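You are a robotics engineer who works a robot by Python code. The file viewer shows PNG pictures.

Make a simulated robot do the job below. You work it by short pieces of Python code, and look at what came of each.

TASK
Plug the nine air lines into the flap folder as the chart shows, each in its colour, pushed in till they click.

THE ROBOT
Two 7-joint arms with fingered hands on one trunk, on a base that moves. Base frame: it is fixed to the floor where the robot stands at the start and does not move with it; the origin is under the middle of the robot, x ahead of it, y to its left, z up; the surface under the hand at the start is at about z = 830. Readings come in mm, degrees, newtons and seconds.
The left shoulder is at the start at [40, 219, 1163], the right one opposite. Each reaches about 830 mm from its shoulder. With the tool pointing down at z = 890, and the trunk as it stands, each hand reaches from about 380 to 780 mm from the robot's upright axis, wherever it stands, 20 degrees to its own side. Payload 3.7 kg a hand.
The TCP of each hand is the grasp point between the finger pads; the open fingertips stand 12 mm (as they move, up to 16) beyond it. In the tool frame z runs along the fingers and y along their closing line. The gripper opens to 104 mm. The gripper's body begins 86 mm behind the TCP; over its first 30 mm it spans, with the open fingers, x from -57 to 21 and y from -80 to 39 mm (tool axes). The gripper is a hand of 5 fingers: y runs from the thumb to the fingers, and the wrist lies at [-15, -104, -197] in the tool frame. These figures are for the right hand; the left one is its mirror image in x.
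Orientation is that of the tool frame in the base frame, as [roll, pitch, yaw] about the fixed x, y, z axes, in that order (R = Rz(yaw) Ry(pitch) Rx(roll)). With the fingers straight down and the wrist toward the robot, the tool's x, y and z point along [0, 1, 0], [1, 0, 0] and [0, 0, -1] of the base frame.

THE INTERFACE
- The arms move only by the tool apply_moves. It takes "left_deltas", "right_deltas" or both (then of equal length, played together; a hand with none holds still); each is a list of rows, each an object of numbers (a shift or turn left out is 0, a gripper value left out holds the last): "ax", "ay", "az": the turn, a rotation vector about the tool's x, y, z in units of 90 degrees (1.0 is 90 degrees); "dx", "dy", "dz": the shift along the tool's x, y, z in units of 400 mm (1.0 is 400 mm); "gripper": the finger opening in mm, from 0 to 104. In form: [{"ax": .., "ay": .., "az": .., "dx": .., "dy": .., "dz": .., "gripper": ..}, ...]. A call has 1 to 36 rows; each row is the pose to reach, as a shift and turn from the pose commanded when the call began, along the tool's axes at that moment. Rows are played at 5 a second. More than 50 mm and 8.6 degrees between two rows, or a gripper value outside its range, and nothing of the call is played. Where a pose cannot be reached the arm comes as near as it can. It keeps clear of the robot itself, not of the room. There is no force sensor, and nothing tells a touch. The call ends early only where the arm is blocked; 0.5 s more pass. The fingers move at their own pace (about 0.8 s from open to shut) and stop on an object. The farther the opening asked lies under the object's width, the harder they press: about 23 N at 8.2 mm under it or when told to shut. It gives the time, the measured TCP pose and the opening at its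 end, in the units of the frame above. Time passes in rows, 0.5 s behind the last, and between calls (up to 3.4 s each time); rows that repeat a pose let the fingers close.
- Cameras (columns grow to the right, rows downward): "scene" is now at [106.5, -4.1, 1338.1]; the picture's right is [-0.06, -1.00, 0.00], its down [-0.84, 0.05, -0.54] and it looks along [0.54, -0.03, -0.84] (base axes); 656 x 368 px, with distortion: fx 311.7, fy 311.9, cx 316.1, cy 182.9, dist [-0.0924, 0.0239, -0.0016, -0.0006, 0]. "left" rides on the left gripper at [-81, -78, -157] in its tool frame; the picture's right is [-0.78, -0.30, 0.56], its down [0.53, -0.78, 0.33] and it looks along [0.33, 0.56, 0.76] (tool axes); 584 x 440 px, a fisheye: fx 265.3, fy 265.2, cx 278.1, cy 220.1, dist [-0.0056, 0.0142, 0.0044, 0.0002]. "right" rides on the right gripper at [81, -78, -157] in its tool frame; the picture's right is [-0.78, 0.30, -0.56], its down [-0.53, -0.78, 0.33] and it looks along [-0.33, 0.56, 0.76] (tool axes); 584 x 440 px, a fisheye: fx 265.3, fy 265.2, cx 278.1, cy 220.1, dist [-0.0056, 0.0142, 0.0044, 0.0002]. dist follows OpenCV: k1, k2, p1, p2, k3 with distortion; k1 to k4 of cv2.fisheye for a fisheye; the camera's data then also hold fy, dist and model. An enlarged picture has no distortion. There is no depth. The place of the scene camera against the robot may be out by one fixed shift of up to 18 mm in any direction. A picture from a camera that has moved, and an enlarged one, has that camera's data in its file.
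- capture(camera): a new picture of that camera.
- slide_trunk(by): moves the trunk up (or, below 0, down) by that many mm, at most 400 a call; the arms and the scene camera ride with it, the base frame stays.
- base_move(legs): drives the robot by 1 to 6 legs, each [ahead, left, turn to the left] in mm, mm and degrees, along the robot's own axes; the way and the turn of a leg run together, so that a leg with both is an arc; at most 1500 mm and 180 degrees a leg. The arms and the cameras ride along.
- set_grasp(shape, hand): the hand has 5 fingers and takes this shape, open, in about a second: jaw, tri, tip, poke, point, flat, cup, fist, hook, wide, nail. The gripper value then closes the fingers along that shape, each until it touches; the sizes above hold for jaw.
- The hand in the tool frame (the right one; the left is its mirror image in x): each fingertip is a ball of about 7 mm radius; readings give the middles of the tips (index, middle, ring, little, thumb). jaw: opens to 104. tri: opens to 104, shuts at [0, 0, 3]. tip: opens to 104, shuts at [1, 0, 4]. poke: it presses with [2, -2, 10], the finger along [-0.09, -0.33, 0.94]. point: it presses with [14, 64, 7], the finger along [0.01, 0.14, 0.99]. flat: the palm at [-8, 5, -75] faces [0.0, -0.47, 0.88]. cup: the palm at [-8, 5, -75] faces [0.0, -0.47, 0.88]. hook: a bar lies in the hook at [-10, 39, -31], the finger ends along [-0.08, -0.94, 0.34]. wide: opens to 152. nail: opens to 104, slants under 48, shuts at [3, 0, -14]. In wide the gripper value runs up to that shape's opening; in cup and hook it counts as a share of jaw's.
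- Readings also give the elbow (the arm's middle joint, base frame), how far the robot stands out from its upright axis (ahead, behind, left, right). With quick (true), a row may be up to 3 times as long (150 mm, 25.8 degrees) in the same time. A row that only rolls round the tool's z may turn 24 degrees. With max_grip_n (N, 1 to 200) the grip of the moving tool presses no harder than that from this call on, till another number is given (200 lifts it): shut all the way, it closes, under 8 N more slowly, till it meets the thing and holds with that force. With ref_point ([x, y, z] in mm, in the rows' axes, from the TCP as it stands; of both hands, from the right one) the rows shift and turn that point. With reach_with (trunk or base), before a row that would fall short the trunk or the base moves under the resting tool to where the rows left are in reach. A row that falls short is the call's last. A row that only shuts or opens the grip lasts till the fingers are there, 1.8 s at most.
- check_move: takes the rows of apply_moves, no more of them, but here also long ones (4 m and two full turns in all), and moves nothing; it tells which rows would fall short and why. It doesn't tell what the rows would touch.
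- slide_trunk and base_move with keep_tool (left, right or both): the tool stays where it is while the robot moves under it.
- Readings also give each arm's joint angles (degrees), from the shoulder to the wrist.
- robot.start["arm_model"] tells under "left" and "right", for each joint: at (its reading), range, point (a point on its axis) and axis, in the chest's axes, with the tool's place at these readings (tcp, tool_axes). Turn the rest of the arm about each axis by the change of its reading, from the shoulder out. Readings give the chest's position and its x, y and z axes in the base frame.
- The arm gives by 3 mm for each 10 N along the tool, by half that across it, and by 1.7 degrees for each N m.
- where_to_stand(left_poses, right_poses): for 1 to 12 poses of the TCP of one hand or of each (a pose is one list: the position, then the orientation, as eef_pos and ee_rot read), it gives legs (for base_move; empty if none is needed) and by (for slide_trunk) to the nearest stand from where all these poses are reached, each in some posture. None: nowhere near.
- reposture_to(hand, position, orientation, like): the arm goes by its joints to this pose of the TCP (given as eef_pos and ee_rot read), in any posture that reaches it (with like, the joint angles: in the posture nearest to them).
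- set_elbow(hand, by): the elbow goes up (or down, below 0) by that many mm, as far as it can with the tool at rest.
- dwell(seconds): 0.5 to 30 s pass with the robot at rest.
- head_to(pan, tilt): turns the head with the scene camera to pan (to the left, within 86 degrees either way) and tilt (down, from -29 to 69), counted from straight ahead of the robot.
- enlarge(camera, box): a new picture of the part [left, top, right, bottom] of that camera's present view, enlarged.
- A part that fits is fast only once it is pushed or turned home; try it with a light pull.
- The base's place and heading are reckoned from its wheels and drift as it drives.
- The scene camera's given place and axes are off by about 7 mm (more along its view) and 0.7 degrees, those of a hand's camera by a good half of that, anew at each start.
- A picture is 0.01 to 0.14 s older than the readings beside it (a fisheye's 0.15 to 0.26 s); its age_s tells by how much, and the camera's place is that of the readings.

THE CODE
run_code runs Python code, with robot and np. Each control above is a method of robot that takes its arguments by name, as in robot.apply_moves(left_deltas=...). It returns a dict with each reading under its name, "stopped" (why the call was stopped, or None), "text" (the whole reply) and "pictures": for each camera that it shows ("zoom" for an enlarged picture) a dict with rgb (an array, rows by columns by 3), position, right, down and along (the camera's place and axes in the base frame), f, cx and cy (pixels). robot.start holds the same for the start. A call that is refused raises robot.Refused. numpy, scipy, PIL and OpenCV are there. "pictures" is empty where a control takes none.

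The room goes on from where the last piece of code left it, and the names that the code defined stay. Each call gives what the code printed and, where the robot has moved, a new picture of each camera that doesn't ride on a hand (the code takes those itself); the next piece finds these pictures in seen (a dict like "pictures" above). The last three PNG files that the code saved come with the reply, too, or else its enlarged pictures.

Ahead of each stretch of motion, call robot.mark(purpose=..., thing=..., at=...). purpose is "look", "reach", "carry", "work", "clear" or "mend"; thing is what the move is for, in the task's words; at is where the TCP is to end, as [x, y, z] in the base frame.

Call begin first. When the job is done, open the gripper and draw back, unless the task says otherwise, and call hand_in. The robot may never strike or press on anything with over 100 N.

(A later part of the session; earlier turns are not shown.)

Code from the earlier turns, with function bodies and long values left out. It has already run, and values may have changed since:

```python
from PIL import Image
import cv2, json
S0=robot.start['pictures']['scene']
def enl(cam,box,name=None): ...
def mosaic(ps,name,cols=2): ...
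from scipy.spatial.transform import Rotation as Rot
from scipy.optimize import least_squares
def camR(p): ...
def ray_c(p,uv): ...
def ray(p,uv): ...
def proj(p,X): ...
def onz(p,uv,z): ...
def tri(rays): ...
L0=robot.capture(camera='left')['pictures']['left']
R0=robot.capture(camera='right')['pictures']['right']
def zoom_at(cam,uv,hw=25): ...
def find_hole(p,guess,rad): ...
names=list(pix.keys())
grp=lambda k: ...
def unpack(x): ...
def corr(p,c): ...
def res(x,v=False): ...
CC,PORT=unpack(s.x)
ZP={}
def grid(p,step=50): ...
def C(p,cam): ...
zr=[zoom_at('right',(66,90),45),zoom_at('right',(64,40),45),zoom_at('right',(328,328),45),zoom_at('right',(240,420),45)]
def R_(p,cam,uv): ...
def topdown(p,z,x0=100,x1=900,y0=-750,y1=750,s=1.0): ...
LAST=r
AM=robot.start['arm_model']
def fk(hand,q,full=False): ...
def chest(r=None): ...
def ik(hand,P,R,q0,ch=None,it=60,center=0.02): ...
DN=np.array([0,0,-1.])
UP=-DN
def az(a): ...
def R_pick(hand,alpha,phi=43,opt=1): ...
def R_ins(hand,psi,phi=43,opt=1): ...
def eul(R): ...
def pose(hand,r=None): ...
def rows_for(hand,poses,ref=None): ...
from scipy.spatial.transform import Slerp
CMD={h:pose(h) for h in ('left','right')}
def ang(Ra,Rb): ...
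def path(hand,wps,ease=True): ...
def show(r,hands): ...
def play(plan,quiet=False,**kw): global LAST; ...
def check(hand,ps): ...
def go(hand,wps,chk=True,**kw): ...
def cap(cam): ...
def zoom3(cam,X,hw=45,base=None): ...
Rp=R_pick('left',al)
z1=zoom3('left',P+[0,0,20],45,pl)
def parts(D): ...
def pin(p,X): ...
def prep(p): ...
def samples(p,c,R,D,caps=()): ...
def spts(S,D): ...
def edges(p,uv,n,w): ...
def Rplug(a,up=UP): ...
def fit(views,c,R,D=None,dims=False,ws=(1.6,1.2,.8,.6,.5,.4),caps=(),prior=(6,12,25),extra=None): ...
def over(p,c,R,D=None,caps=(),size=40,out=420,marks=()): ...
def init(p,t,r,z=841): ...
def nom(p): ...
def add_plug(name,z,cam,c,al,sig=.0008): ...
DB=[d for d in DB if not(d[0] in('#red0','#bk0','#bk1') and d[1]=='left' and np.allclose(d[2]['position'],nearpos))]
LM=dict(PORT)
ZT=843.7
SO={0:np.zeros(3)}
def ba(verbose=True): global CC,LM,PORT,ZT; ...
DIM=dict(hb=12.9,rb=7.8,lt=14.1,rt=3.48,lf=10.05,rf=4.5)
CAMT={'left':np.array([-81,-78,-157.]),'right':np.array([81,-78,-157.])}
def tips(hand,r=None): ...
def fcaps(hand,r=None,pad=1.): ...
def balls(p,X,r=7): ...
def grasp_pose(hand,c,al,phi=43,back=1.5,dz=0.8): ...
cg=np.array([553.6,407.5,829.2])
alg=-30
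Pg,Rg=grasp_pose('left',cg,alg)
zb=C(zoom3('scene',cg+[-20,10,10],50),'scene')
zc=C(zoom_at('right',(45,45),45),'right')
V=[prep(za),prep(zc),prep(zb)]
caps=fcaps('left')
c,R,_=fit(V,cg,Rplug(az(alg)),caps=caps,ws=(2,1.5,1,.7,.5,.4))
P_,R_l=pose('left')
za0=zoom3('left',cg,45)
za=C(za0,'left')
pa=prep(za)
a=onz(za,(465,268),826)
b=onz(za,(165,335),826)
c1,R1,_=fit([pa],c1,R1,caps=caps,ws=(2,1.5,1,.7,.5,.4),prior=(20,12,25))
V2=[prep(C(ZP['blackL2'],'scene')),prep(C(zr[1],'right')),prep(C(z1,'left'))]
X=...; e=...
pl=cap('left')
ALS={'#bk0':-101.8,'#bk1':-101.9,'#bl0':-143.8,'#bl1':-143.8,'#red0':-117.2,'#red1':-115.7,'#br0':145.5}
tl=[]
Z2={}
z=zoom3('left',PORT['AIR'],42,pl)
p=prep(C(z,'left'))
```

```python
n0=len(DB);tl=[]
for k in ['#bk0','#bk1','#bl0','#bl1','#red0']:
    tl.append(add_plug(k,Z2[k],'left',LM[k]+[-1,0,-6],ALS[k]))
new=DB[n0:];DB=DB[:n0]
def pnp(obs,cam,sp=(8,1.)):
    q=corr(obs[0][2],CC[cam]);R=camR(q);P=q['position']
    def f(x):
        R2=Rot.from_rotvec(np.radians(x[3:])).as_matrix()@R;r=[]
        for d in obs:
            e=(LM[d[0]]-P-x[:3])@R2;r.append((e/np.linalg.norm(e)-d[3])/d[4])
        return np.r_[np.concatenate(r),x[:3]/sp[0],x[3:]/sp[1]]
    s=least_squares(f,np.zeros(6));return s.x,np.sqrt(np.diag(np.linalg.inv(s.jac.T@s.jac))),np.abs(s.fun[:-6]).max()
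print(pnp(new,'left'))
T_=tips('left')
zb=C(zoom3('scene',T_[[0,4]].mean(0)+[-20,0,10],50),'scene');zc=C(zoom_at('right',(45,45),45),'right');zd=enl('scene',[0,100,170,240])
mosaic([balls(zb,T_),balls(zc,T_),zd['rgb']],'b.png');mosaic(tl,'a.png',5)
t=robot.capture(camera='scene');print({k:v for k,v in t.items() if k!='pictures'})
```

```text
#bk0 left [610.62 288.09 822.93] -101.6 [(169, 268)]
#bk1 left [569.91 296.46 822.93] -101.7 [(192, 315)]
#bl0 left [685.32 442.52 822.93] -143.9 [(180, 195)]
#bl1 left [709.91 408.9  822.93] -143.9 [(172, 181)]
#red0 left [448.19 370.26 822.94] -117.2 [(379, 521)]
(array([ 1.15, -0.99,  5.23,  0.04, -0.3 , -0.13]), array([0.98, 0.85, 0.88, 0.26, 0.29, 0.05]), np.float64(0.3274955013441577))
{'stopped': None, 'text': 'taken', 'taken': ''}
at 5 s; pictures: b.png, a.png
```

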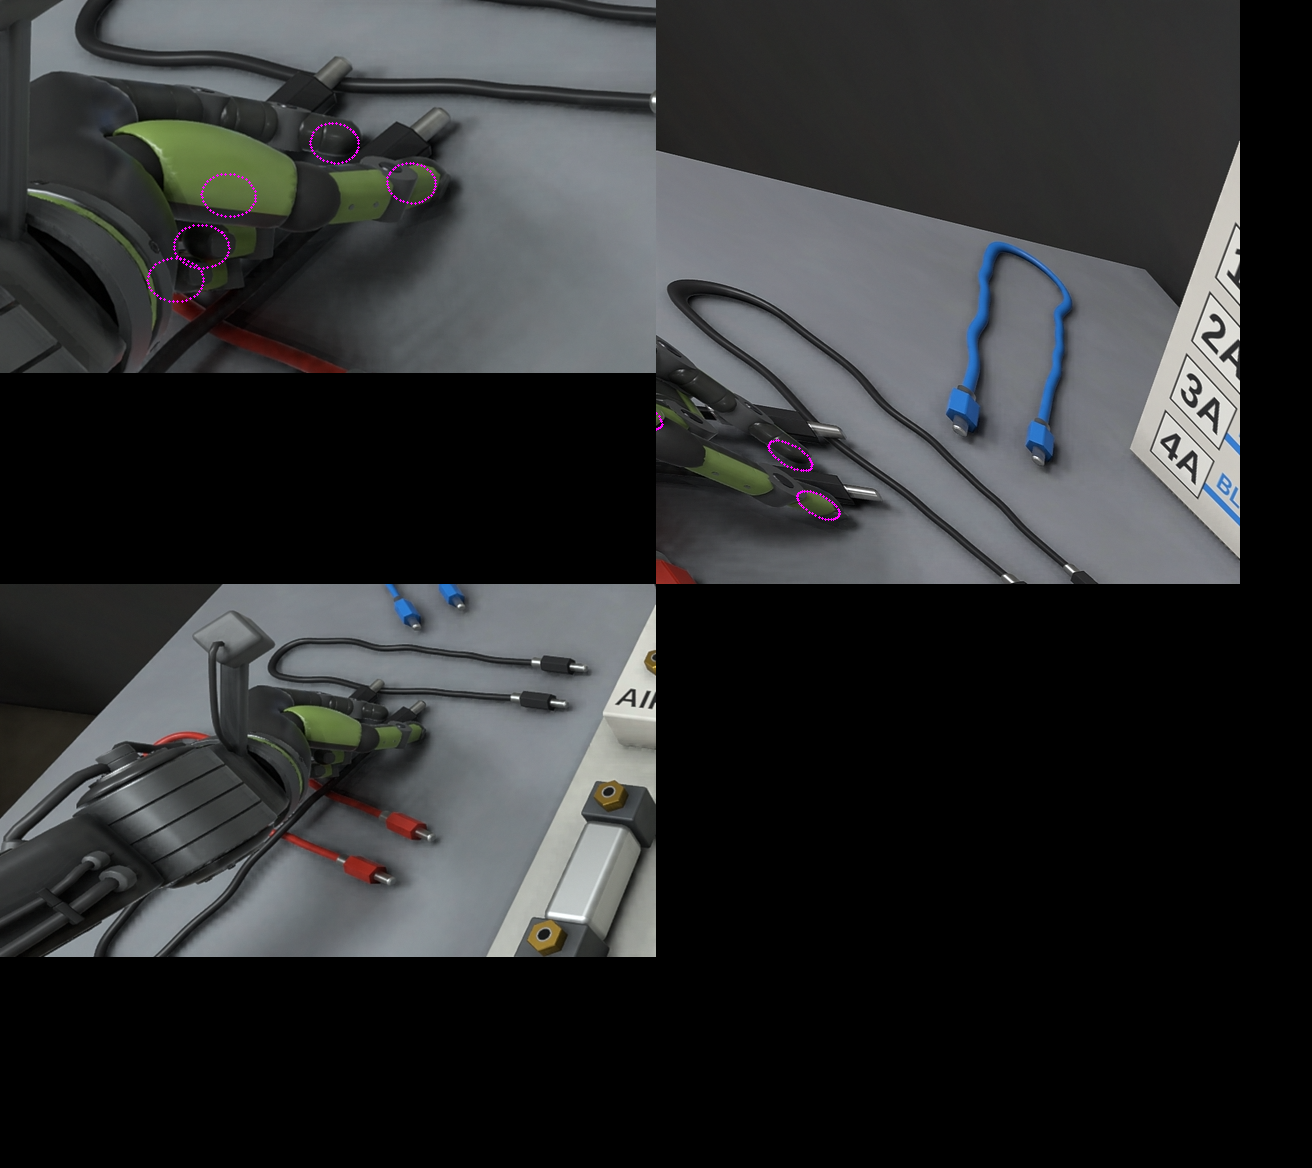

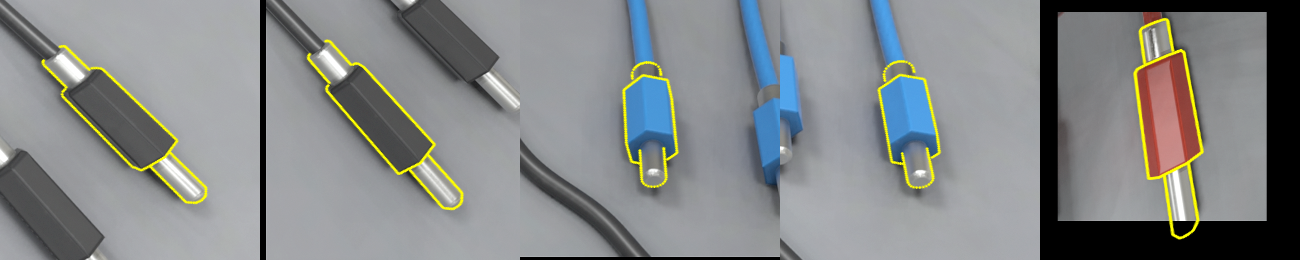

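```python
x,_,_=pnp(new,'left');q=corr(new[0][2],CC['left']);Pc=q['position'];Rc=camR(q)
P_,R_l=pose('left');print('cam in tool (given)',R_l.T@(new[0][2]['position']-P_))
P0s,R0s=pose('left',robot.start);CT=R0s.T@(L0['position']-P0s);CR=R0s.T@camR(L0);print(CT)
Rt=camR(new[0][2])@CR.T;Pt=new[0][2]['position']-Rt@CT;print('tcp from the picture data',Pt,ang(Rt,R_l))
T0=np.array(LAST['left_fingertips'])@Rt.T+Pt
dR=Rot.from_rotvec(np.radians(x[3:])).as_matrix()
TA=(T0-Pc)@dR.T+Pc+x[:3];TB=(T0-Pc)@dR.T/0.967+Pc+x[:3];print(TA[[0,4]],TB[[0,4]])
def crop(im,u,hw,s): 
    u=np.round(u).astype(int);im=np.pad(im,((hw,hw),(hw,hw),(0,0)));return cv2.resize((255*(im[u[1]:u[1]+2*hw,u[0]:u[0]+2*hw]/255.)**.55).astype(np.uint8),None,fx=s,fy=s,interpolation=cv2.INTER_CUBIC)
zb=C(zoom3('scene',TA[[0,4]].mean(0),50),'scene');zc=C(zoom_at('right',(37,28),28),'right');zs=C(zoom3('left',TA[[0,4]].mean(0),45),'left')
tl=[]
for z in (zb,zc):
    u=proj(z,TA[[0,4]].mean(0))
    tl+=[crop(z['rgb'],u,105,2),crop(balls(z,TA[[0,4]]),u,105,2),crop(balls(z,TB[[0,4]]),u,105,2)]
mosaic(tl,'a.png',3)
Image.fromarray((255*(balls(zs,T0)/255.)**.55).astype(np.uint8)).save('b.png')
```

```text
cam in tool (given) [ -83.02  -79.58 -156.73]
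[ -81.92  -77.08 -159.61]
tcp from the picture data [549.51 408.54 830.97] 0.5509674120031567
[[563.28 422.48 833.83]
 [542.38 388.48 835.17]] [[566.5  424.35 827.8 ]
 [544.88 389.19 829.19]]
at 5 s; pictures: a.png, b.png
```

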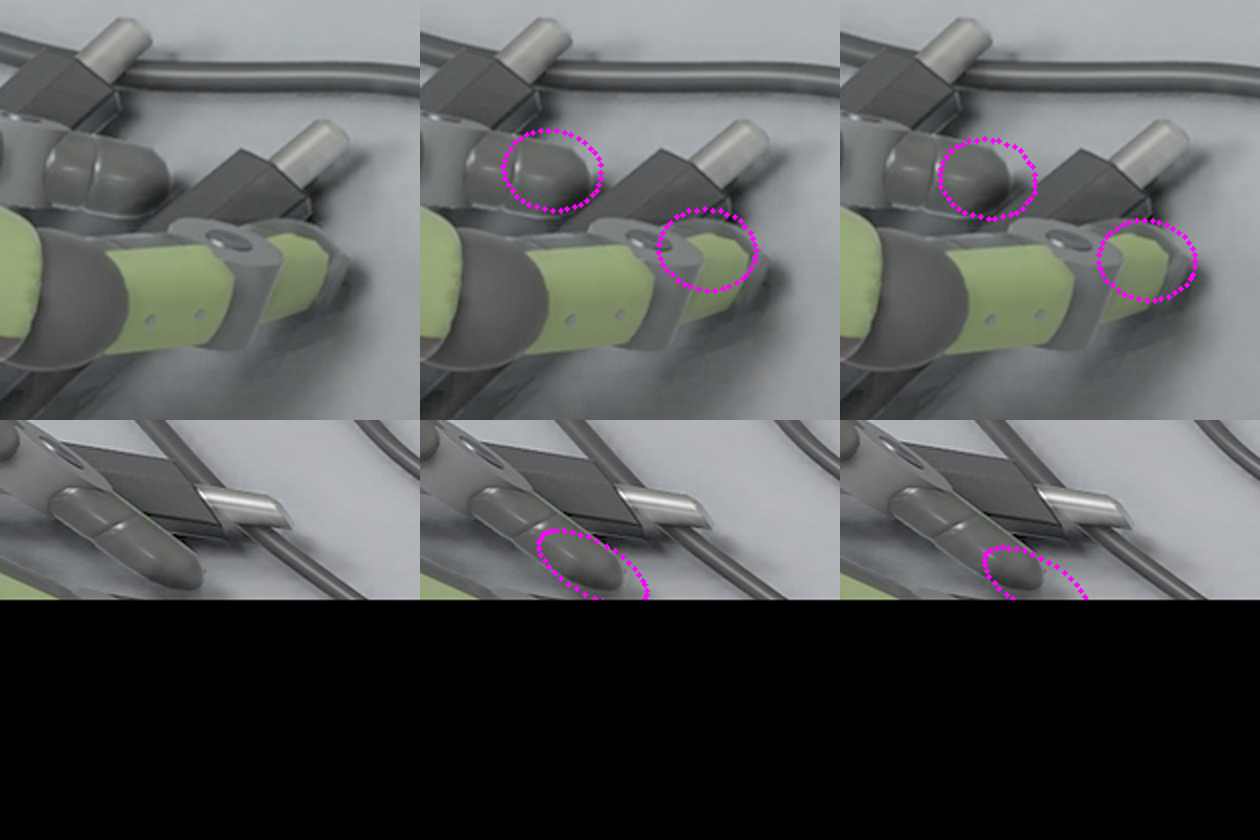

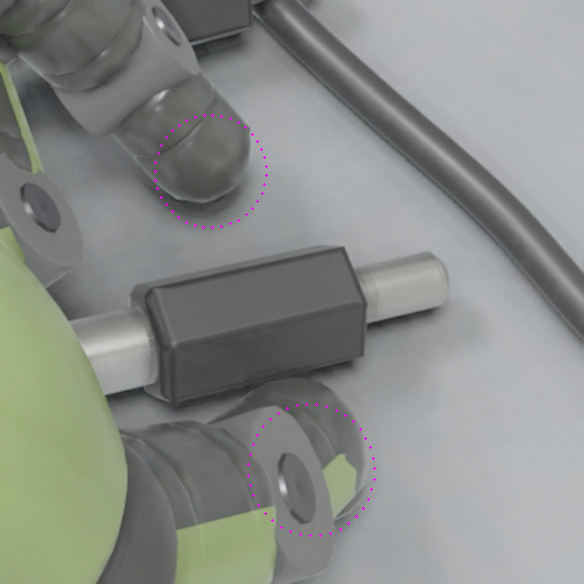

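```python
r=robot.dwell(seconds=0.5);LAST=r;show(r,['left']);print(r['left_fingertips'])
def tcp_from(p,hand):
    Rt=camR(p)@CRS[hand].T;return np.array(p['position'])-Rt@CTS[hand],Rt
CTS={};CRS={}
for h,p in (('left',L0),('right',R0)):
    Ps,Rs=pose(h,robot.start);CTS[h]=Rs.T@(p['position']-Ps);CRS[h]=Rs.T@camR(p)
pl=cap('left');print(tcp_from(pl,'left')[0])
n0=len(DB)
for k in ['#bk0','#bk1','#bl0','#bl1','#red0']:
    add_plug(k,zoom3('left',LM[k],42,pl),'left',LM[k]+[-1,0,-4],ALS[k])
new2=DB[n0:];DB=DB[:n0];print(pnp(new2,'left'))
print(robot.check_move(left_deltas=[{'dx':0.}])['text'],tips('left')[[0,4]])
T_=tips('left')
zb=C(zoom3('scene',T_[[0,4]].mean(0),50),'scene');zs=C(zoom3('left',T_[[0,4]].mean(0),45),'left')
mosaic([balls(zb,T_),balls(zs,T_)],'a.png')
```

```text
left t 5.7 pos [549.9 411.8 833. ] err [-0.86  1.85  0.66] rot err 0.25 gap 26.3 q [ 28.  68. -50. 101.  12. -46. 133.] elbow [114.7, 506.6, 1052.2] chest z 1162.1
[[0.0, 18.8, 3.8], [9.0, -4.2, -46.6], [25.1, -7.7, -55.1], [35.8, -8.7, -62.2], [0.0, -21.1, 2.1]]
[549.49 408.5  831.07]
#bk0 left [611.39 287.77 824.93] -101.6 [(171, 271)]
#bk1 left [570.57 296.16 824.94] -101.8 [(203, 316)]
#bl0 left [686.56 442.95 824.93] -143.8 [(183, 196)]
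#bl1 left [711.23 409.12 824.93] -143.8 [(171, 181)]
#red0 left [448.34 370.32 824.97] -117.2 [(357, 526)]
(array([ 0.99, -0.95,  2.46,  0.02, -0.28, -0.13]), array([0.95, 0.83, 0.87, 0.25, 0.28, 0.05]), np.float64(0.5023643875732425))
every row is in reach
left fingertips at the last pose, as now bent (base frame): [[562.0, 427.0, 829.0], [514.0, 427.0, 860.0], [498.0, 433.0, 855.0], [486.0, 438.0, 853.0], [541.0, 392.0, 830.0]] [[561.52 426.8  830.21]
 [540.64 392.79 831.5 ]]
at 6 s; pictures: scene, a.png
```

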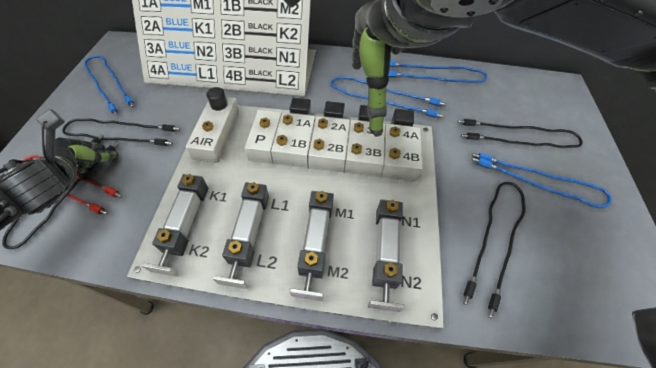

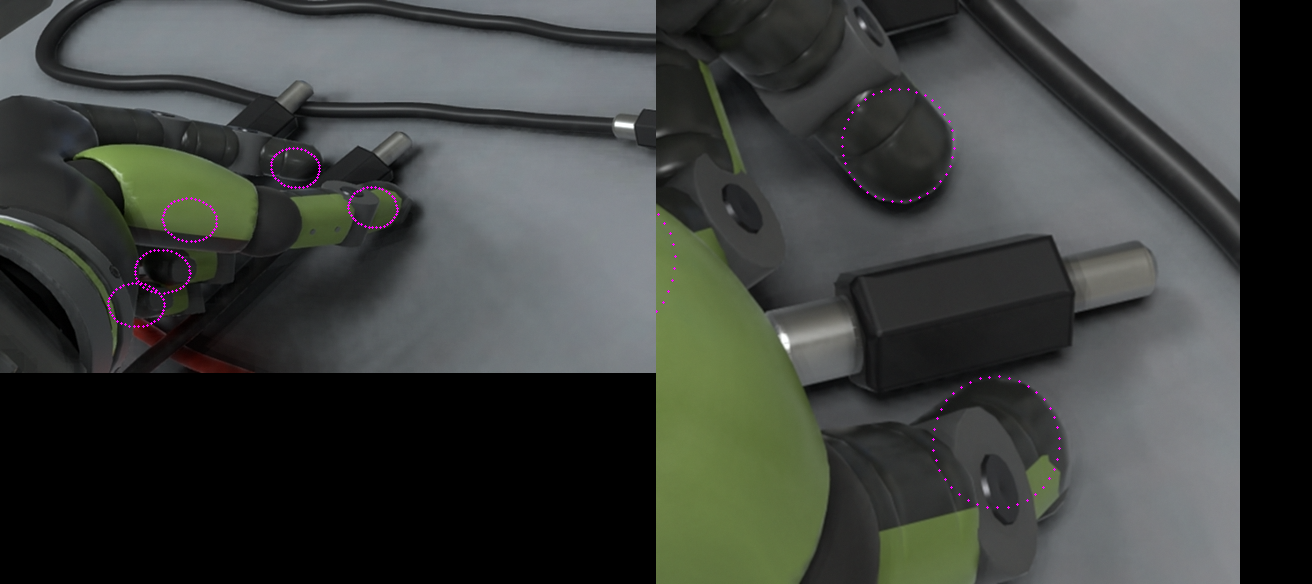

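```python
print('view1',tcp_from(z1,'left')[0],eul(tcp_from(z1,'left')[1]),'cmd',eul(Rp))
print('view2',tcp_from(pl,'left')[0],eul(tcp_from(pl,'left')[1]),'read',LAST['left_ee_rot'],'cmd',eul(Rg))
c_,A_=chest();p_,r_=fk('left',LAST['left_joint angles']);print('fk',c_+A_@p_,eul(A_@r_),LAST['left_joint angles'])
pr=cap('right');print('right',tcp_from(pr,'right')[0],pose('right')[0],pr['position'],R0['position'],LAST['right_elbow'],LAST['right_joint angles'])
ps=cap('scene');print(ps['position'],ps['along']*100,S0['position'],S0['along']*100,LAST['robot x, y, heading'],LAST['chest position'],LAST['chest axes'])
print(p['position'] if 0 else '', q['position'])
```

```text
view1 [546.76 395.08 901.02] [-179.83   42.75  144.29] cmd [180.    43.   144.14]
view2 [549.49 408.5  831.07] [-179.55   42.89  150.52] read [-179.9, 43.2, 150.2] cmd [-180.   43.  150.]
fk [548.28 410.61 833.56] [-179.85   43.25  150.2 ] [28.2, 68.2, -50.5, 100.7, 11.9, -45.6, 133.1]
right [ 414.34  -98.42 1077.53] [ 413.9  -99.9 1076.6] [ 336.9  -17.6 1234. ] [ 337.5  -18.7 1233.5] [304.8, -394.5, 1188.7] [93.5, 37.1, -68.8, 127.0, 68.3, -105.0, 82.1]
[ 105.9   -3.1 1338. ] [ 53.77  -3.11 -84.25] [ 106.5   -4.1 1338.1] [ 53.74  -3.05 -84.28] [-2.8, -1.3, 0.0] [2.4, 1.6, 1162.1] [[1.0, 0.0, -0.0016], [0.0, 1.0, -0.0011], [0.0016, 0.0011, 1.0]]
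 [ 467.76  368.74 1005.39]
at 6 s; pictures: none, as the robot has not moved
```

```python
Mx=np.diag([-1,1,1.])
# nominal camera-in-tool, averaged over samples of both hands
def mir(Rc): # right <-> left
    return Mx@Rc@np.diag([-1,1,1.])
SAMP=[pose('left',robot.start)[1].T@camR(L0),mir(pose('right',robot.start)[1].T@camR(R0)),Rp.T@camR(z1),pose('left')[1].T@camR(pl),mir(pose('right')[1].T@camR(pr))]
Rm=Rot.from_matrix(SAMP).mean().as_matrix();print(Rm.T*100,[round(ang(Rm,s_),2) for s_ in SAMP])
CRS={'left':Rm,'right':mir(Rm)};CTS={k:v.copy() for k,v in CAMT.items()}
def at_pose(p,hand,P,R):
    q=dict(p);Rc=R@CRS[hand];q['position']=P+R@CTS[hand];q['right'],q['down'],q['along']=Rc.T;return q
def in_tool(p,hand): return C(at_pose(p,hand,np.zeros(3),np.eye(3)),hand)
DB+=new2
import inspect
src=inspect.getsource(ba) if 0 else None
VS=np.array([1.0]*3+[.18]*3)
def ba(verbose=True):
    global CC,ZT,PORT,LM
    lms=sorted({d[0] for d in DB});cams=['scene','left','right']
    vk=[];vi=[]
    for d in DB:
        key=(d[1],tuple(np.round(d[2]['position'],1)),tuple(np.round(d[2]['along'],3)),d[5])
        if key not in vk: vk.append(key)
        vi.append(vk.index(key))
    vi=np.array(vi);li=np.array([lms.index(d[0]) for d in DB]);ci=np.array([cams.index(d[1]) for d in DB]);si=np.array([d[5] for d in DB]);ns=si.max()+1
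    Pn=np.array([d[2]['position'] for d in DB]);Rn=np.array([camR(d[2]) for d in DB]);Dd=np.array([d[3] for d in DB]);sg=np.array([d[4] for d in DB])
    isp=np.array([l[0]!='#' for l in lms]);nl=len(lms);nv=len(vk)
    def un(x):
        c=x[:18].reshape(3,6);zp,zt=x[18:20];L=np.c_[x[20:20+2*nl].reshape(nl,2),np.where(isp,zp,zt)];i=20+2*nl
        V=x[i:i+6*nv].reshape(nv,6);S=np.vstack([np.zeros((1,3)),x[i+6*nv:].reshape(-1,3)]);return c,L,V,S
    def f(x):
        c,L,V,S=un(x);X=L[li].copy();th=np.radians(S[si,2]);x0,y0=X[:,0]-400,X[:,1].copy()
        X[:,0]=400+np.cos(th)*x0-np.sin(th)*y0+S[si,0];X[:,1]=np.sin(th)*x0+np.cos(th)*y0+S[si,1]
        e=np.einsum('nij,ni->nj',Rn,X-Pn)-c[ci,:3]-V[vi,:3]
        e=Rot.from_rotvec(np.radians(c[ci,3:]+V[vi,3:])).inv().apply(e);e/=np.linalg.norm(e,axis=1,keepdims=True)
        return np.r_[((e-Dd)/sg[:,None]).ravel(),(c/np.array([[14]*3+[.5]*3,[2.5]*3+[.3]*3,[2.5]*3+[.3]*3])).ravel(),(V/VS).ravel(),(S[1:]/[10,10,1.5]).ravel()]
    x0=np.r_[np.concatenate([CC[c] for c in cams]),PORT['P'][2],ZT,np.concatenate([LM[l][:2] for l in lms]),np.zeros(6*nv+3*(ns-1))]
    s=least_squares(f,x0,loss='soft_l1',f_scale=2.);c,L,V,S=un(s.x)
    CC={k:c[i] for i,k in enumerate(cams)};ZT=s.x[19]
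    for i,l in enumerate(lms): LM[l]=L[i]
    for i in range(ns): SO[i]=S[i]
    PORT={k:LM[k] for k in names};ba.V={k:V[i] for i,k in enumerate(vk)}
    rr=np.linalg.norm(s.fun[:3*len(DB)].reshape(-1,3),axis=1)
    if verbose:
        sd=np.sqrt(np.diag(np.linalg.inv(s.jac.T@s.jac)))
        print(CC);print('zport %.1f zplug %.1f'%tuple(s.x[18:20]),'sd',sd[:20]);print('rms',np.sqrt((rr**2).mean()),[(DB[i][0],DB[i][1],round(rr[i],1)) for i in np.argsort(-rr)[:4]],SO);print(V)
ba()
zs0=zoom3('left',T_[[0,4]].mean(0),45);pt=prep(in_tool(zs0,'left'));ft=np.array(LAST['left_fingertips'])
def tcaps(ft): return [(ft[0],ft[0]+[0,14,-30],8.5),(ft[4],ft[4]+[0,-14,-22],9.5),(ft[4]+[0,-14,-22],np.array([0,-45,-70.]),12)]
up_t=Rg.T@UP;a_t=Rg.T@az(-29)
d=ray(pt,(312,312));c0=pt['position']+d*197
c1,R1,_=fit([pt],c0,Rplug(a_t,up_t),caps=tcaps(ft),ws=(2,1.5,1,.7,.5,.4),prior=(20,12,25));print(c1,R1[:,0],fit.cost)
print('plug centre minus ball middle, base axes',Rg@(c1-ft[[0,4]].mean(0)))
mosaic([over(pt,c1,R1,caps=tcaps(ft),out=584),balls(pt,ft[[0,4]],6.7)],'a.png')
```

```text
[[-77.68 -29.49  55.64]
 [ 53.35 -77.76  33.26]
 [ 33.46  55.52  76.14]] [np.float64(0.26), np.float64(0.17), np.float64(0.09), np.float64(0.17), np.float64(0.07)]
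{'scene': array([ 11.87, -11.33,  10.99,   0.19,  -0.  ,   0.14]), 'left': array([-1.92, -1.27, -1.27,  0.09, -0.05,  0.32]), 'right': array([ 1.85,  3.04,  4.3 , -0.22,  0.04, -0.33])}
zport 881.8 zplug 827.4 sd [2.04 2.11 2.59 0.19 0.2  0.23 1.36 1.34 2.13 0.15 0.17 0.2  1.8  1.76 2.07 0.19 0.18 0.21 2.22 2.34]
rms 0.24142532081682122 [('4A', 'left', np.float64(0.5)), ('#red0', 'scene', np.float64(0.5)), ('2A', 'right', np.float64(0.5)), ('3B', 'left', np.float64(0.4))] {0: array([0., 0., 0.])}
[[ 0.06 -0.05  0.05  0.02 -0.    0.02]
 [-0.09  0.33  0.13 -0.03 -0.06  0.03]
 [ 0.28  0.42  0.54 -0.08  0.01 -0.11]
 [-0.78  0.26  0.48 -0.07 -0.12  0.06]
 [ 0.56 -0.85 -0.86  0.14  0.17  0.02]]
[ 3.09 -0.55  7.99] [-0.68  0.02  0.73] [(232, 314)]
plug centre minus ball middle, base axes [ 1.31 -0.07 -5.8 ]
at 6 s; pictures: a.png
```

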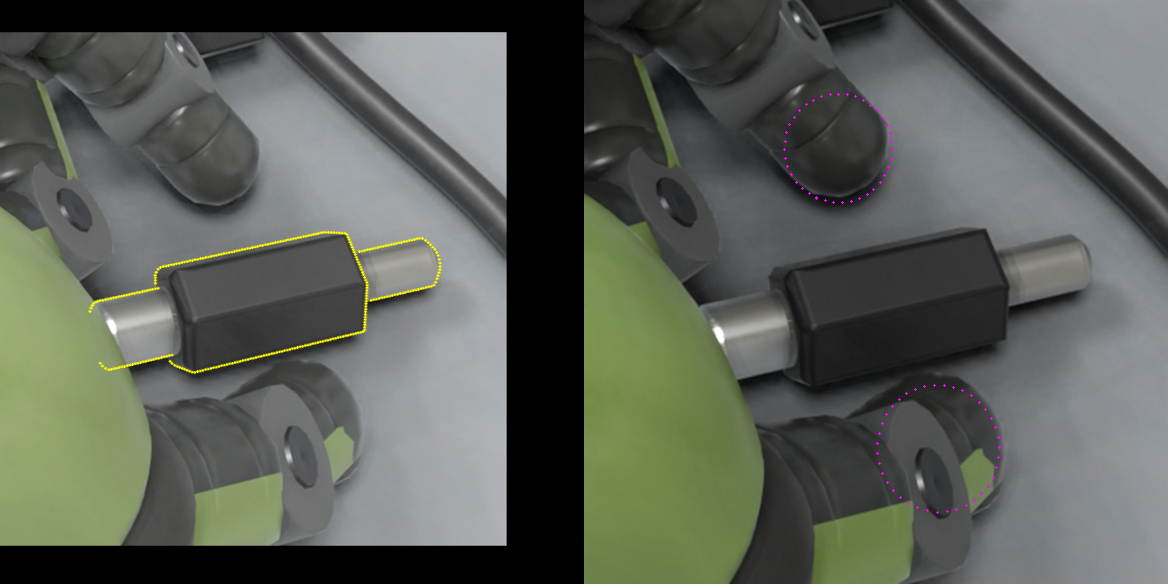

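```python
def settle(ps,n=1): return ps+[ps[-1]]*n
P,R=CMD['left']
r=play({'left':settle(path('left',[(P+[0,0,-5],None,None,5)]))})
ft=np.array(LAST['left_fingertips']);print(ft[[0,4]])
HB={'left':None}
def hand_zoom(hand,Xt=(0,0,6),hw=45):
    b=dict(L0 if hand=='left' else R0);uv=proj(in_tool(b,hand),Xt);return zoom_at(hand,uv,hw)
zs0=hand_zoom('left');pt=prep(in_tool(zs0,'left'))
c2,R2,_=fit([pt],c1+Rg.T@[0,0,5],R1,caps=tcaps(ft),ws=(2,1.5,1,.7,.5,.4),prior=(20,12,25));print(c2,R2[:,0],fit.cost)
print('plug centre minus ball middle, base axes',Rg@(c2-ft[[0,4]].mean(0)))
zb=C(zoom3('scene',tips('left')[[0,4]].mean(0),50),'scene')
mosaic([over(pt,c2,R2,caps=tcaps(ft),out=584),(255*(zb['rgb']/255.)**.6).astype(np.uint8)],'a.png')
```

```text
left t 6.6 pos [549.2 411.2 831.7] err [-1.56  1.25  4.36] rot err 0.41 gap 26.2 q [ 28.  68. -50. 100.  11. -45. 133.] elbow [113.5, 505.3, 1050.9] chest z 1161.9
[[  0.   18.8   3.8]
 [ -0.7 -21.1   3.6]]
[ 2.54 -0.82  7.51] [-0.68  0.02  0.73] [(232, 314)]
plug centre minus ball middle, base axes [ 0.59  0.04 -4.76]
at 7 s; pictures: scene, a.png
```

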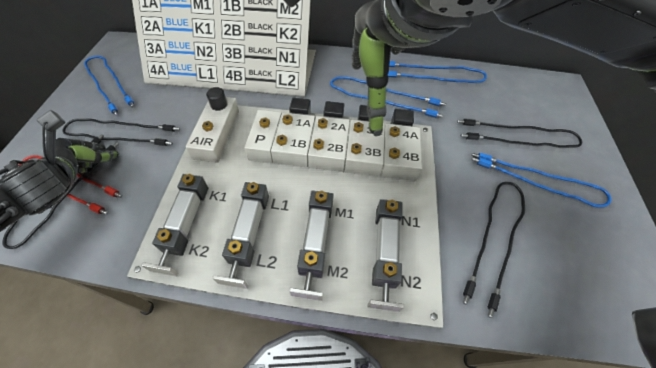

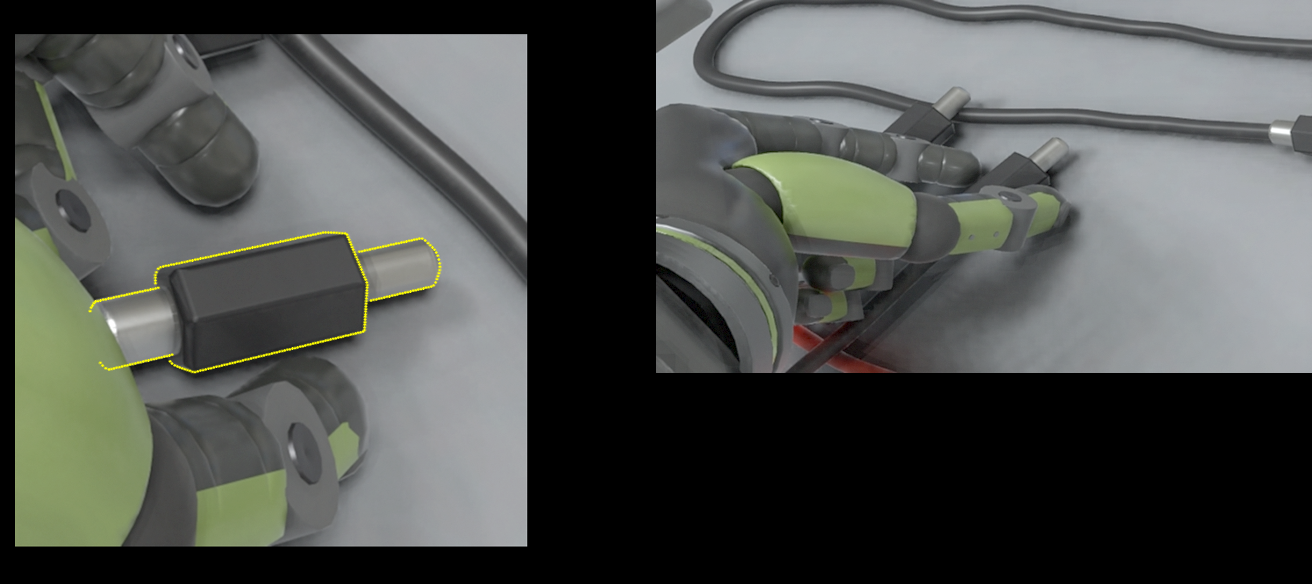

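```python
P,R=CMD['left']
r=play({'left':[(P+[0,0,3.5],R,26),(P+[0,0,3.5],R,0),(P+[0,0,3.5],R,0),(P+[0,0,3.5],R,0)]})
ft=np.array(LAST['left_fingertips']);print(ft[[0,4]])
zs0=hand_zoom('left');pt=prep(in_tool(zs0,'left'))
c3,R3,_=fit([pt],c2,R2,caps=tcaps(ft),ws=(3,2,1.5,1,.7,.5,.4),prior=(20,12,25));print(c3,R3[:,0],fit.cost)
zb=C(zoom3('scene',tips('left')[[0,4]].mean(0),50),'scene')
gam=lambda im,g=.6:(255*(im/255.)**g).astype(np.uint8)
mosaic([gam(pt['rgb']),gam(zb['rgb']),over(pt,c3,R3,caps=tcaps(ft),out=584),gam(zoom_at('right',(45,45),45)['rgb'])],'a.png')
```

```text
left t 7.9 pos [550.5 410.7 831.5] err [-0.26  0.75  0.66] rot err 0.37 gap 9.9 q [ 28.  68. -50. 100.  12. -45. 133.] elbow [113.5, 505.3, 1050.9] chest z 1162.1
[[ -0.7   9.1   3.8]
 [ -1.3 -13.7   3.8]]
[3.52 1.47 8.91] [-0.7   0.02  0.72] [(146, 201)]
at 8 s; pictures: scene, a.png
```

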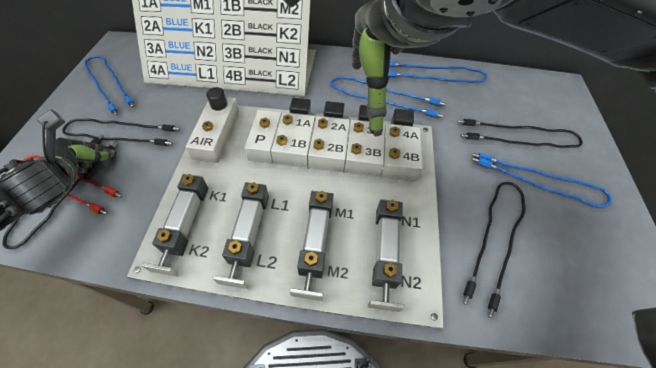

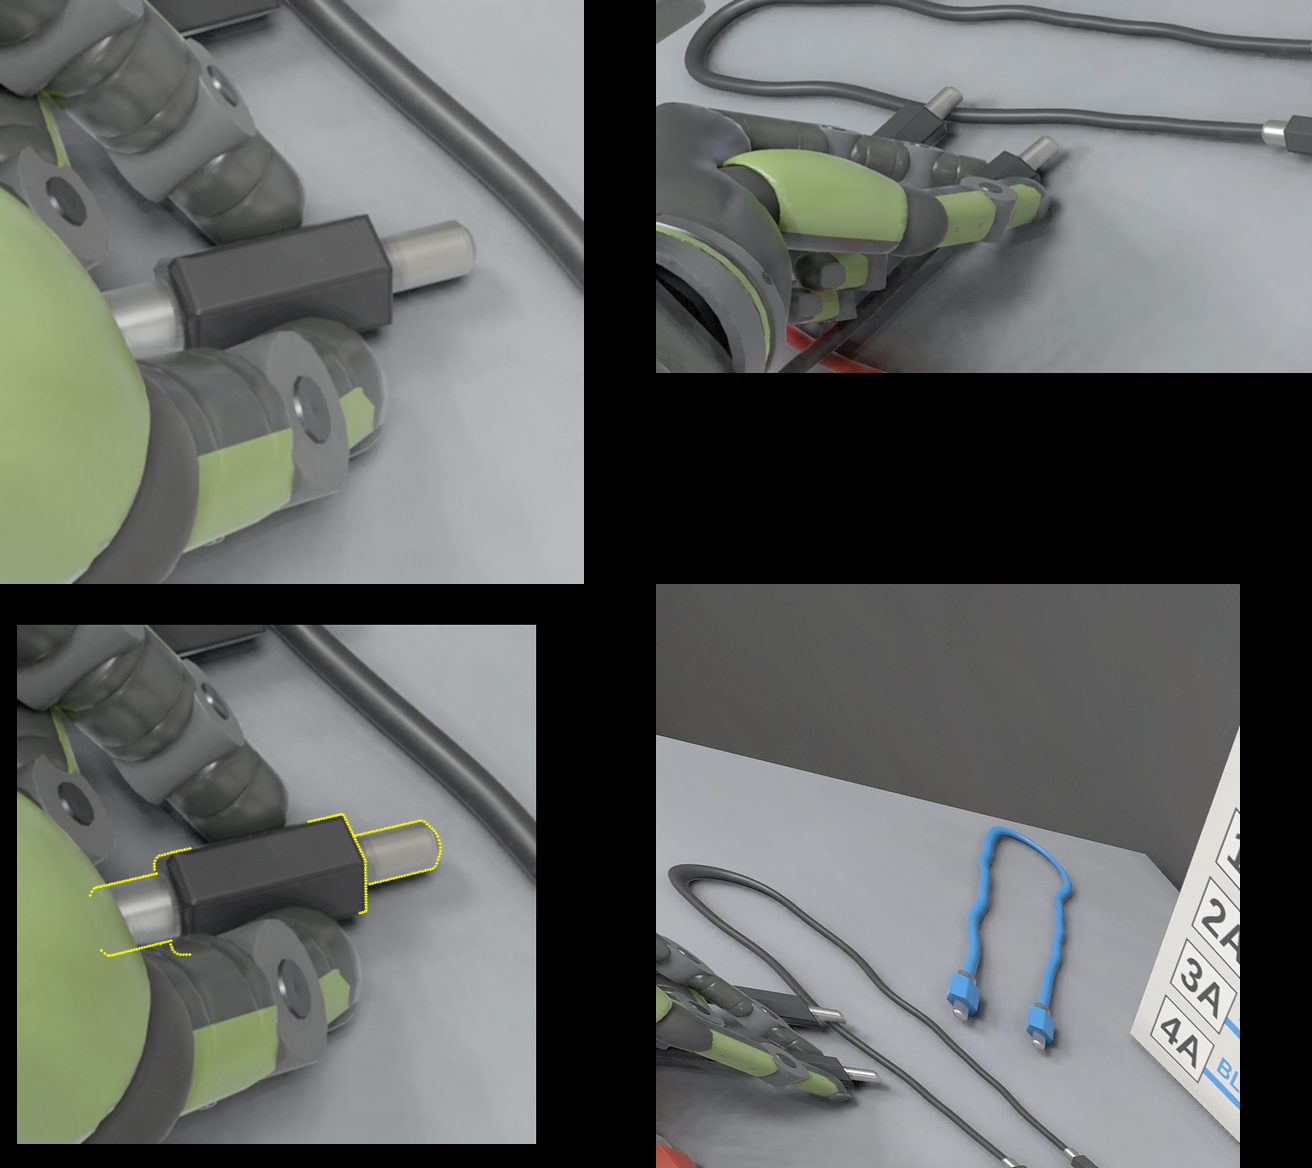

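```python
P,R=CMD['left']
robot.mark(purpose='carry',thing='black air line, first plug to K2',at=list(PORT['K2']+[0,0,15]))
r=play({'left':settle(path('left',[(P+[0,0,16],None,0,8),(P+[-10,-10,60],None,0,25)]))})
ft=np.array(LAST['left_fingertips']);print(ft[[0,4]])
zs0=hand_zoom('left');pt=prep(in_tool(zs0,'left'))
c4,R4,_=fit([pt],c3,R3,caps=tcaps(ft),ws=(3,2,1.5,1,.7,.5,.4),prior=(20,12,25));print(c4,R4[:,0],fit.cost)
zb=C(zoom3('scene',tips('left')[[0,4]].mean(0),50),'scene')
mosaic([gam(pt['rgb']),gam(zb['rgb']),over(pt,c4,R4,caps=tcaps(ft),out=584),gam(zoom_at('right',(45,45),45)['rgb'])],'a.png')
```

```text
left t 9.1 pos [540.1 399.7 889.8] err [-0.66 -0.25 -1.04] rot err 0.34 gap 7.6 q [ 33.  74. -50. 110.  19. -52. 131.] elbow [107.6, 519.6, 1083.9] chest z 1160.5
[[ -0.6   9.8   4.1]
 [  0.1 -12.7   2.8]]
[3.6  1.08 7.11] [-0.71 -0.04  0.71] [(142, 204)]
at 9 s; pictures: scene, a.png
```

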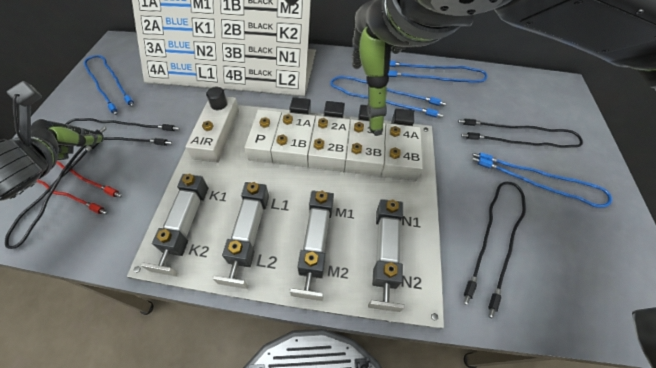

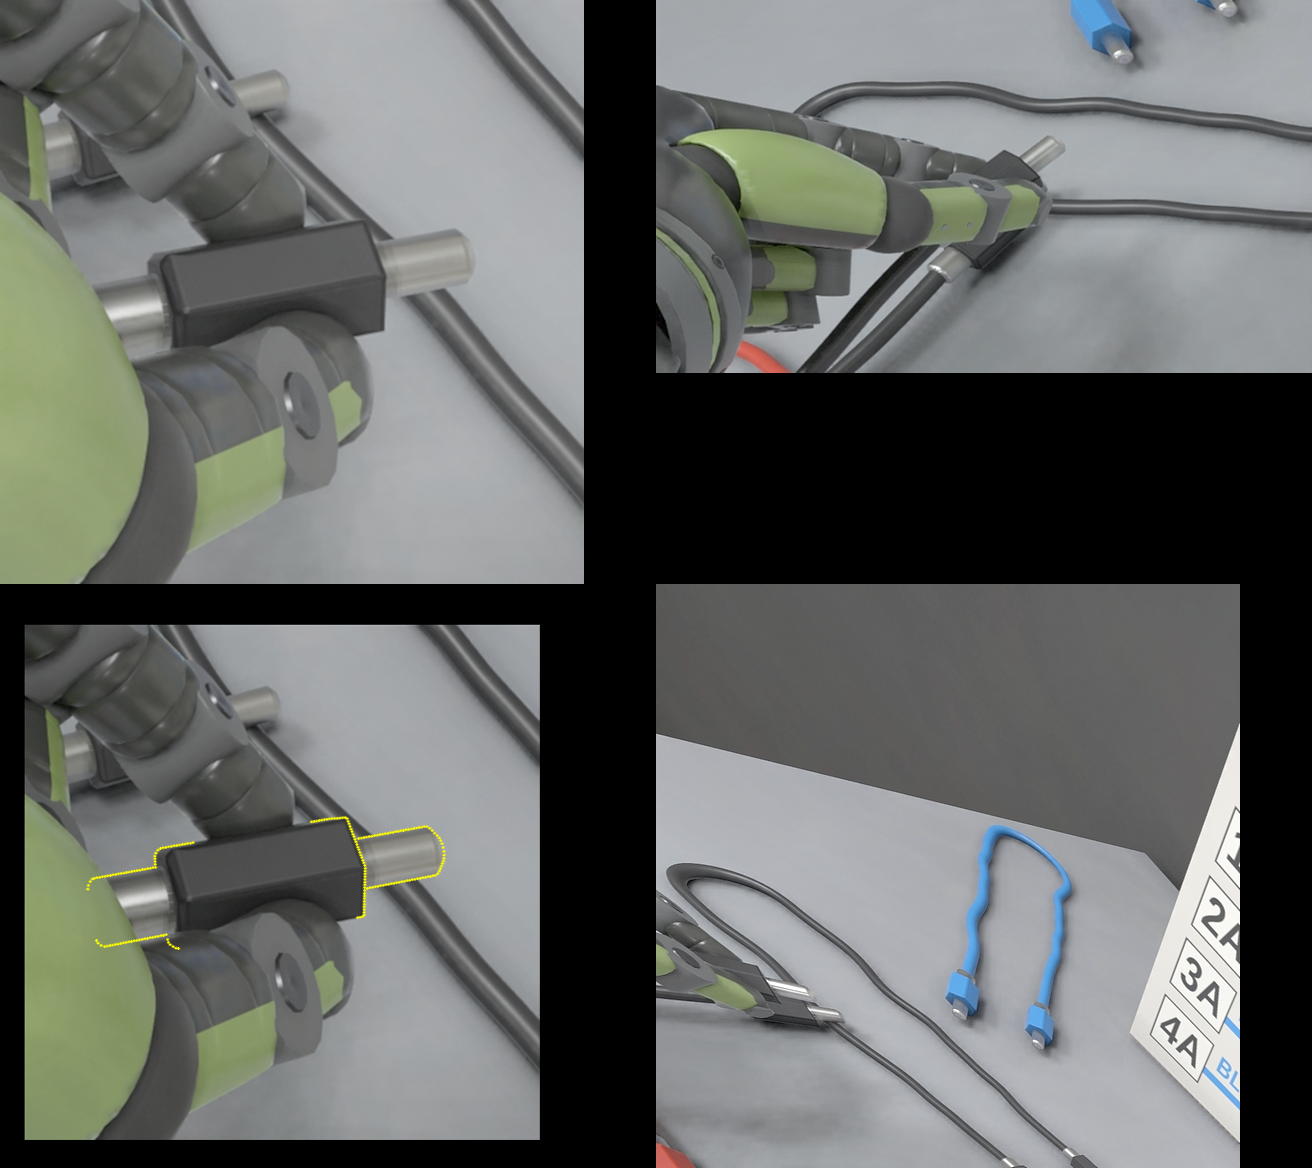

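```python
TIPL=DIM['hb']+DIM['lt']
def align(R,a_t):
    v=R@a_t;v=v/np.linalg.norm(v);w=np.cross(v,DN);s=np.linalg.norm(w)
    return (Rot.from_rotvec(w/s*np.arctan2(s,v@DN)).as_matrix() if s>1e-9 else np.eye(3))@R
def ins_pose(hand,port,psi,c_t,a_t,h):
    R=align(R_ins(hand,psi),a_t);a_t=a_t/np.linalg.norm(a_t)
    return PORT[port]+[0,0,h]-R@(c_t+TIPL*a_t),R
def mid(Ra,Rb,t): return Slerp([0,1],Rot.from_matrix([Ra,Rb]))(t).as_matrix()
ct=np.array([2.,-0.5,4]);at=R4[:,0].copy()
for psi in (-45,-60,-75,-90):
    Ph,Rh=ins_pose('left','K2',psi,ct,at,15)
    P,R=CMD['left']
    wps=[(np.r_[(P*.55+Ph*.45)[:2],965],mid(R,Rh,.5),0),(Ph+[0,0,25],Rh,0),(Ph,Rh,0,14)]
    ps=path('left',wps);q=LAST['left_joint angles']
    for p_ in ps: q,e1,e2=ik('left',p_[0],p_[1],q)
    print(psi,len(ps),round(ang(R,Rh)),check('left',ps),q.round(),round(e1),(chest()[0]+fk('left',q,True)[2][[3,5]]).round())
```

```text
-45 24 171 left hand would fall short: row 11, 12, 13, 14, 15, 16, 17, 18, 19, 20, 21, 22, 23, 24 (row 11: joint 6, 7 at its end (1 is at the shoulder); short by 13.0 mm and 7.0 degrees; another posture of the arm reaches the last pose; with reach_with the robot looks for a place from which the rows are in reach)
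left  [-32. 116.  -2. 121. 162. -45. 170.] 21 [[ 128.  506. 1266.]
 [ 315.  390. 1072.]]
-60 23 160 left hand would fall short: row 13, 14, 15, 16, 17, 18, 19, 20, 21, 22, 23 (row 13: joint 3, 7 at its end (1 is at the shoulder); short by 16.0 mm and 8.0 degrees; another posture of the arm reaches the last pose; with reach_with the robot looks for a place from which the rows are in reach)
left  [ 128.   74. -145.  115.  153.  -62.  170.] 55 [[ 125.  522. 1207.]
 [ 360.  379. 1105.]]
-75 21 149 left hand would fall short: row 15, 16, 17, 18, 19, 20, 21 (row 15: joint 3, 7 at its end (1 is at the shoulder); short by 18.0 mm and 8.0 degrees; another posture of the arm reaches the last pose; with reach_with the robot looks for a place from which the rows are in reach)
left  [ 121.   63. -145.  106.  158.  -72.  170.] 30 [[ 180.  496. 1228.]
 [ 403.  367. 1088.]]
-90 20 139 left hand would fall short: row 17, 18, 19, 20 (row 17: joint 3, 7 at its end (1 is at the shoulder); short by 11.0 mm and 4.0 degrees; another posture of the arm reaches the last pose; with reach_with the robot looks for a place from which the rows are in reach)
left  [ 115.   55. -143.   99.  157.  -83.  170.] 5 [[ 221.  471. 1230.]
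 [ 437.  350. 1072.]]
at 9 s; pictures: scene
```

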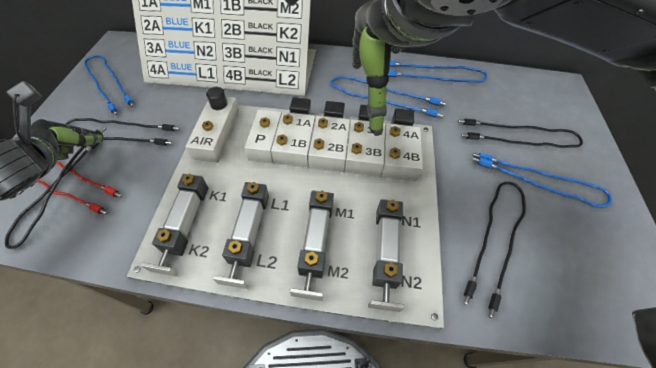

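```python
def rod(a,t):
    K=np.array([[0,-a[2],a[1]],[a[2],0,-a[0]],[-a[1],a[0],0]]);return np.eye(3)+np.sin(t)*K+(1-np.cos(t))*K@K
def sp1(w,u,v):
    u=u-w*(w@u);v=v-w*(w@v);return np.arctan2(w@np.cross(u,v),u@v)
def dec3(R,a1,a2,a3):
    u=a3;v=R@a3;k=a1@a2
    al=(k*(a2@u)-a1@v)/(k*k-1);be=(k*(a1@v)-a2@u)/(k*k-1);cr=np.cross(a1,a2)
    g2=(1-al*al-be*be-2*al*be*k)/(cr@cr)
    if g2<0: return []
    out=[]
    for s in(1,-1):
        z=al*a1+be*a2+s*np.sqrt(g2)*cr;t2=sp1(a2,u,z);t1=sp1(a1,z,v)
        Rr=(rod(a1,t1)@rod(a2,t2)).T@R;e=np.cross(a3,a2);out.append(np.degrees([t1,t2,sp1(a3,e,Rr@e)]))
    return out
KIN={}
for h in ('left','right'):
    m=AM[h];A=[np.array(a)/np.linalg.norm(a) for a in m['axis']];Pn=np.array(m['point']);S=Pn[1];W=Pn[5];T=np.array(m['tool_axes']).T
    u,_,vt=np.linalg.svd(T);T=u@vt
    q4=np.linspace(12,144,200);d=[np.linalg.norm(rod(A[3],np.radians(x-m['at'][3]))@(W-Pn[3])+Pn[3]-S) for x in q4]
    KIN[h]=dict(A=A,P=Pn,S=S,W=W,T=T,wt=T.T@(W-np.array(m['tcp'])),q4=q4,d=np.array(d),at=np.array(m['at']),rg=np.array(m['range']))
print(KIN['left']['d'][[0,10,20,-1]])
wrap=lambda x:(x+180)%360-180
def iks(h,P,R,ch=None,sw=range(0,360,8),mar=4):
    c,Ac=ch or chest();P=Ac.T@(np.array(P)-c);R=Ac.T@R;K=KIN[h];A=K['A'];W=P+R@K['wt'];v=W-K['S'];d=np.linalg.norm(v)
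    if d>K['d'].max() or d<K['d'].min(): return []
    q4=np.interp(d,K['d'][::-1],K['q4'][::-1]);R4_=rod(A[3],np.radians(q4-K['at'][3]));u=R4_@(K['W']-K['P'][3])+K['P'][3]-K['S'];u/=np.linalg.norm(u);v=v/d
    w=np.cross(u,v);R0_=rod(w/np.linalg.norm(w),np.arctan2(np.linalg.norm(w),u@v));out=[];lo,hi=K['rg'][:,0]+mar,K['rg'][:,1]-mar
    for s in sw:
        Rs=rod(v,np.radians(s))@R0_;E=c+Ac@(Rs@(K['P'][3]-K['S'])+K['S'])
        for t in dec3(Rs,*A[:3]):
            q=wrap(K['at'][:3]+t)
            if np.any(q<lo[:3]) or np.any(q>hi[:3]): continue
            for t2 in dec3((Rs@R4_).T@R@K['T'].T,*A[4:]):
                qq=np.r_[q,q4,wrap(K['at'][4:]+t2)]
                if np.all(qq>=lo) and np.all(qq<=hi): out.append((qq,E))
    return out
q0=np.array(LAST['left_joint angles'])
for psi in range(-120,151,15):
    Ph,Rh=ins_pose('left','K2',psi,ct,at,5);sol=[s for s in iks('left',Ph,Rh) if s[1][2]>1000]
    txt=''
    for br in(-1,1):
        ss=[s for s in sol if np.sign(s[0][5])==br]
        if ss: s=min(ss,key=lambda s:np.linalg.norm((s[0]-q0)[:4]));txt+=f' | {len(ss)} {s[0].round()} {s[1].round()}'
    print(psi,txt)
```

```text
[610.77 608.37 603.93 227.63]
-120  | 2 [ 104.   42. -132.   89.  145. -100.  165.] [ 280.  421. 1209.] | 4 [  91.   48. -111.   89.  -44.  107.   -5.] [ 266.  441. 1159.]
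-105  | 1 [ 109.  -18.  139.   92. -138. -101.  100.] [ 333.  136. 1249.] | 6 [ 72.  56. -84.  92. -48. 107.  11.] [ 223.  472. 1105.]
-90  | 6 [  46.   59.  -49.   98.  126. -107. -153.] [ 176.  483. 1047.] | 11 [ 46.  59. -49.  98. -54. 107.  27.] [ 176.  483. 1047.]
-75  | 9 [  44.   68.  -52.  105.  131.  -90. -149.] [ 139.  509. 1075.] | 15 [ 44.  68. -52. 105. -49.  90.  31.] [ 139.  509. 1075.]
-60  | 10 [  41.   78.  -55.  113.  135.  -73. -146.] [ 102.  526. 1107.] | 15 [ 41.  78. -55. 113. -45.  73.  34.] [ 102.  526. 1107.]
-45  | 12 [  49.   87.  -68.  121.  138.  -54. -143.] [  70.  535. 1143.] | 16 [ 49.  87. -68. 121. -42.  54.  37.] [  70.  535. 1143.]
-30  | 15 [  10.   96.  -36.  130.  142.  -34. -141.] [  52.  536. 1182.] | 17 [ 10.  96. -36. 130. -38.  34.  39.] [  52.  536. 1182.]
-15  | 16 [  30.   98.  -60.  139.  127.  -16. -121.] [  33.  536. 1189.] | 17 [ 30.  98. -60. 139. -53.  16.  59.] [  33.  536. 1189.]
0 
15 
30 
45 
60 
75 
90 
105  | 4 [ 108.   12. -130.  131.   74. -108.  118.] [ 340.  272. 1246.] | 4 [ 108.   12. -130.  131. -106.  108.  -62.] [ 340.  272. 1246.]
120  | 4 [ 107.   13. -128.  123.   84. -110.  121.] [ 342.  277. 1238.] | 4 [ 107.   13. -128.  123.  -96.  110.  -59.] [ 342.  277. 1238.]
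135  | 3 [ 110.   11. -132.  114.   96. -105.  123.] [ 339.  266. 1255.] | 3 [ 110.   11. -132.  114.  -84.  105.  -57.] [ 339.  266. 1255.]
150  | 3 [ 108.   14. -131.  106.  104. -108.  127.] [ 340.  281. 1243.] | 3 [ 108.   14. -131.  106.  -76.  108.  -53.] [ 340.  281. 1243.]
at 9 s; pictures: none, as the robot has not moved
```

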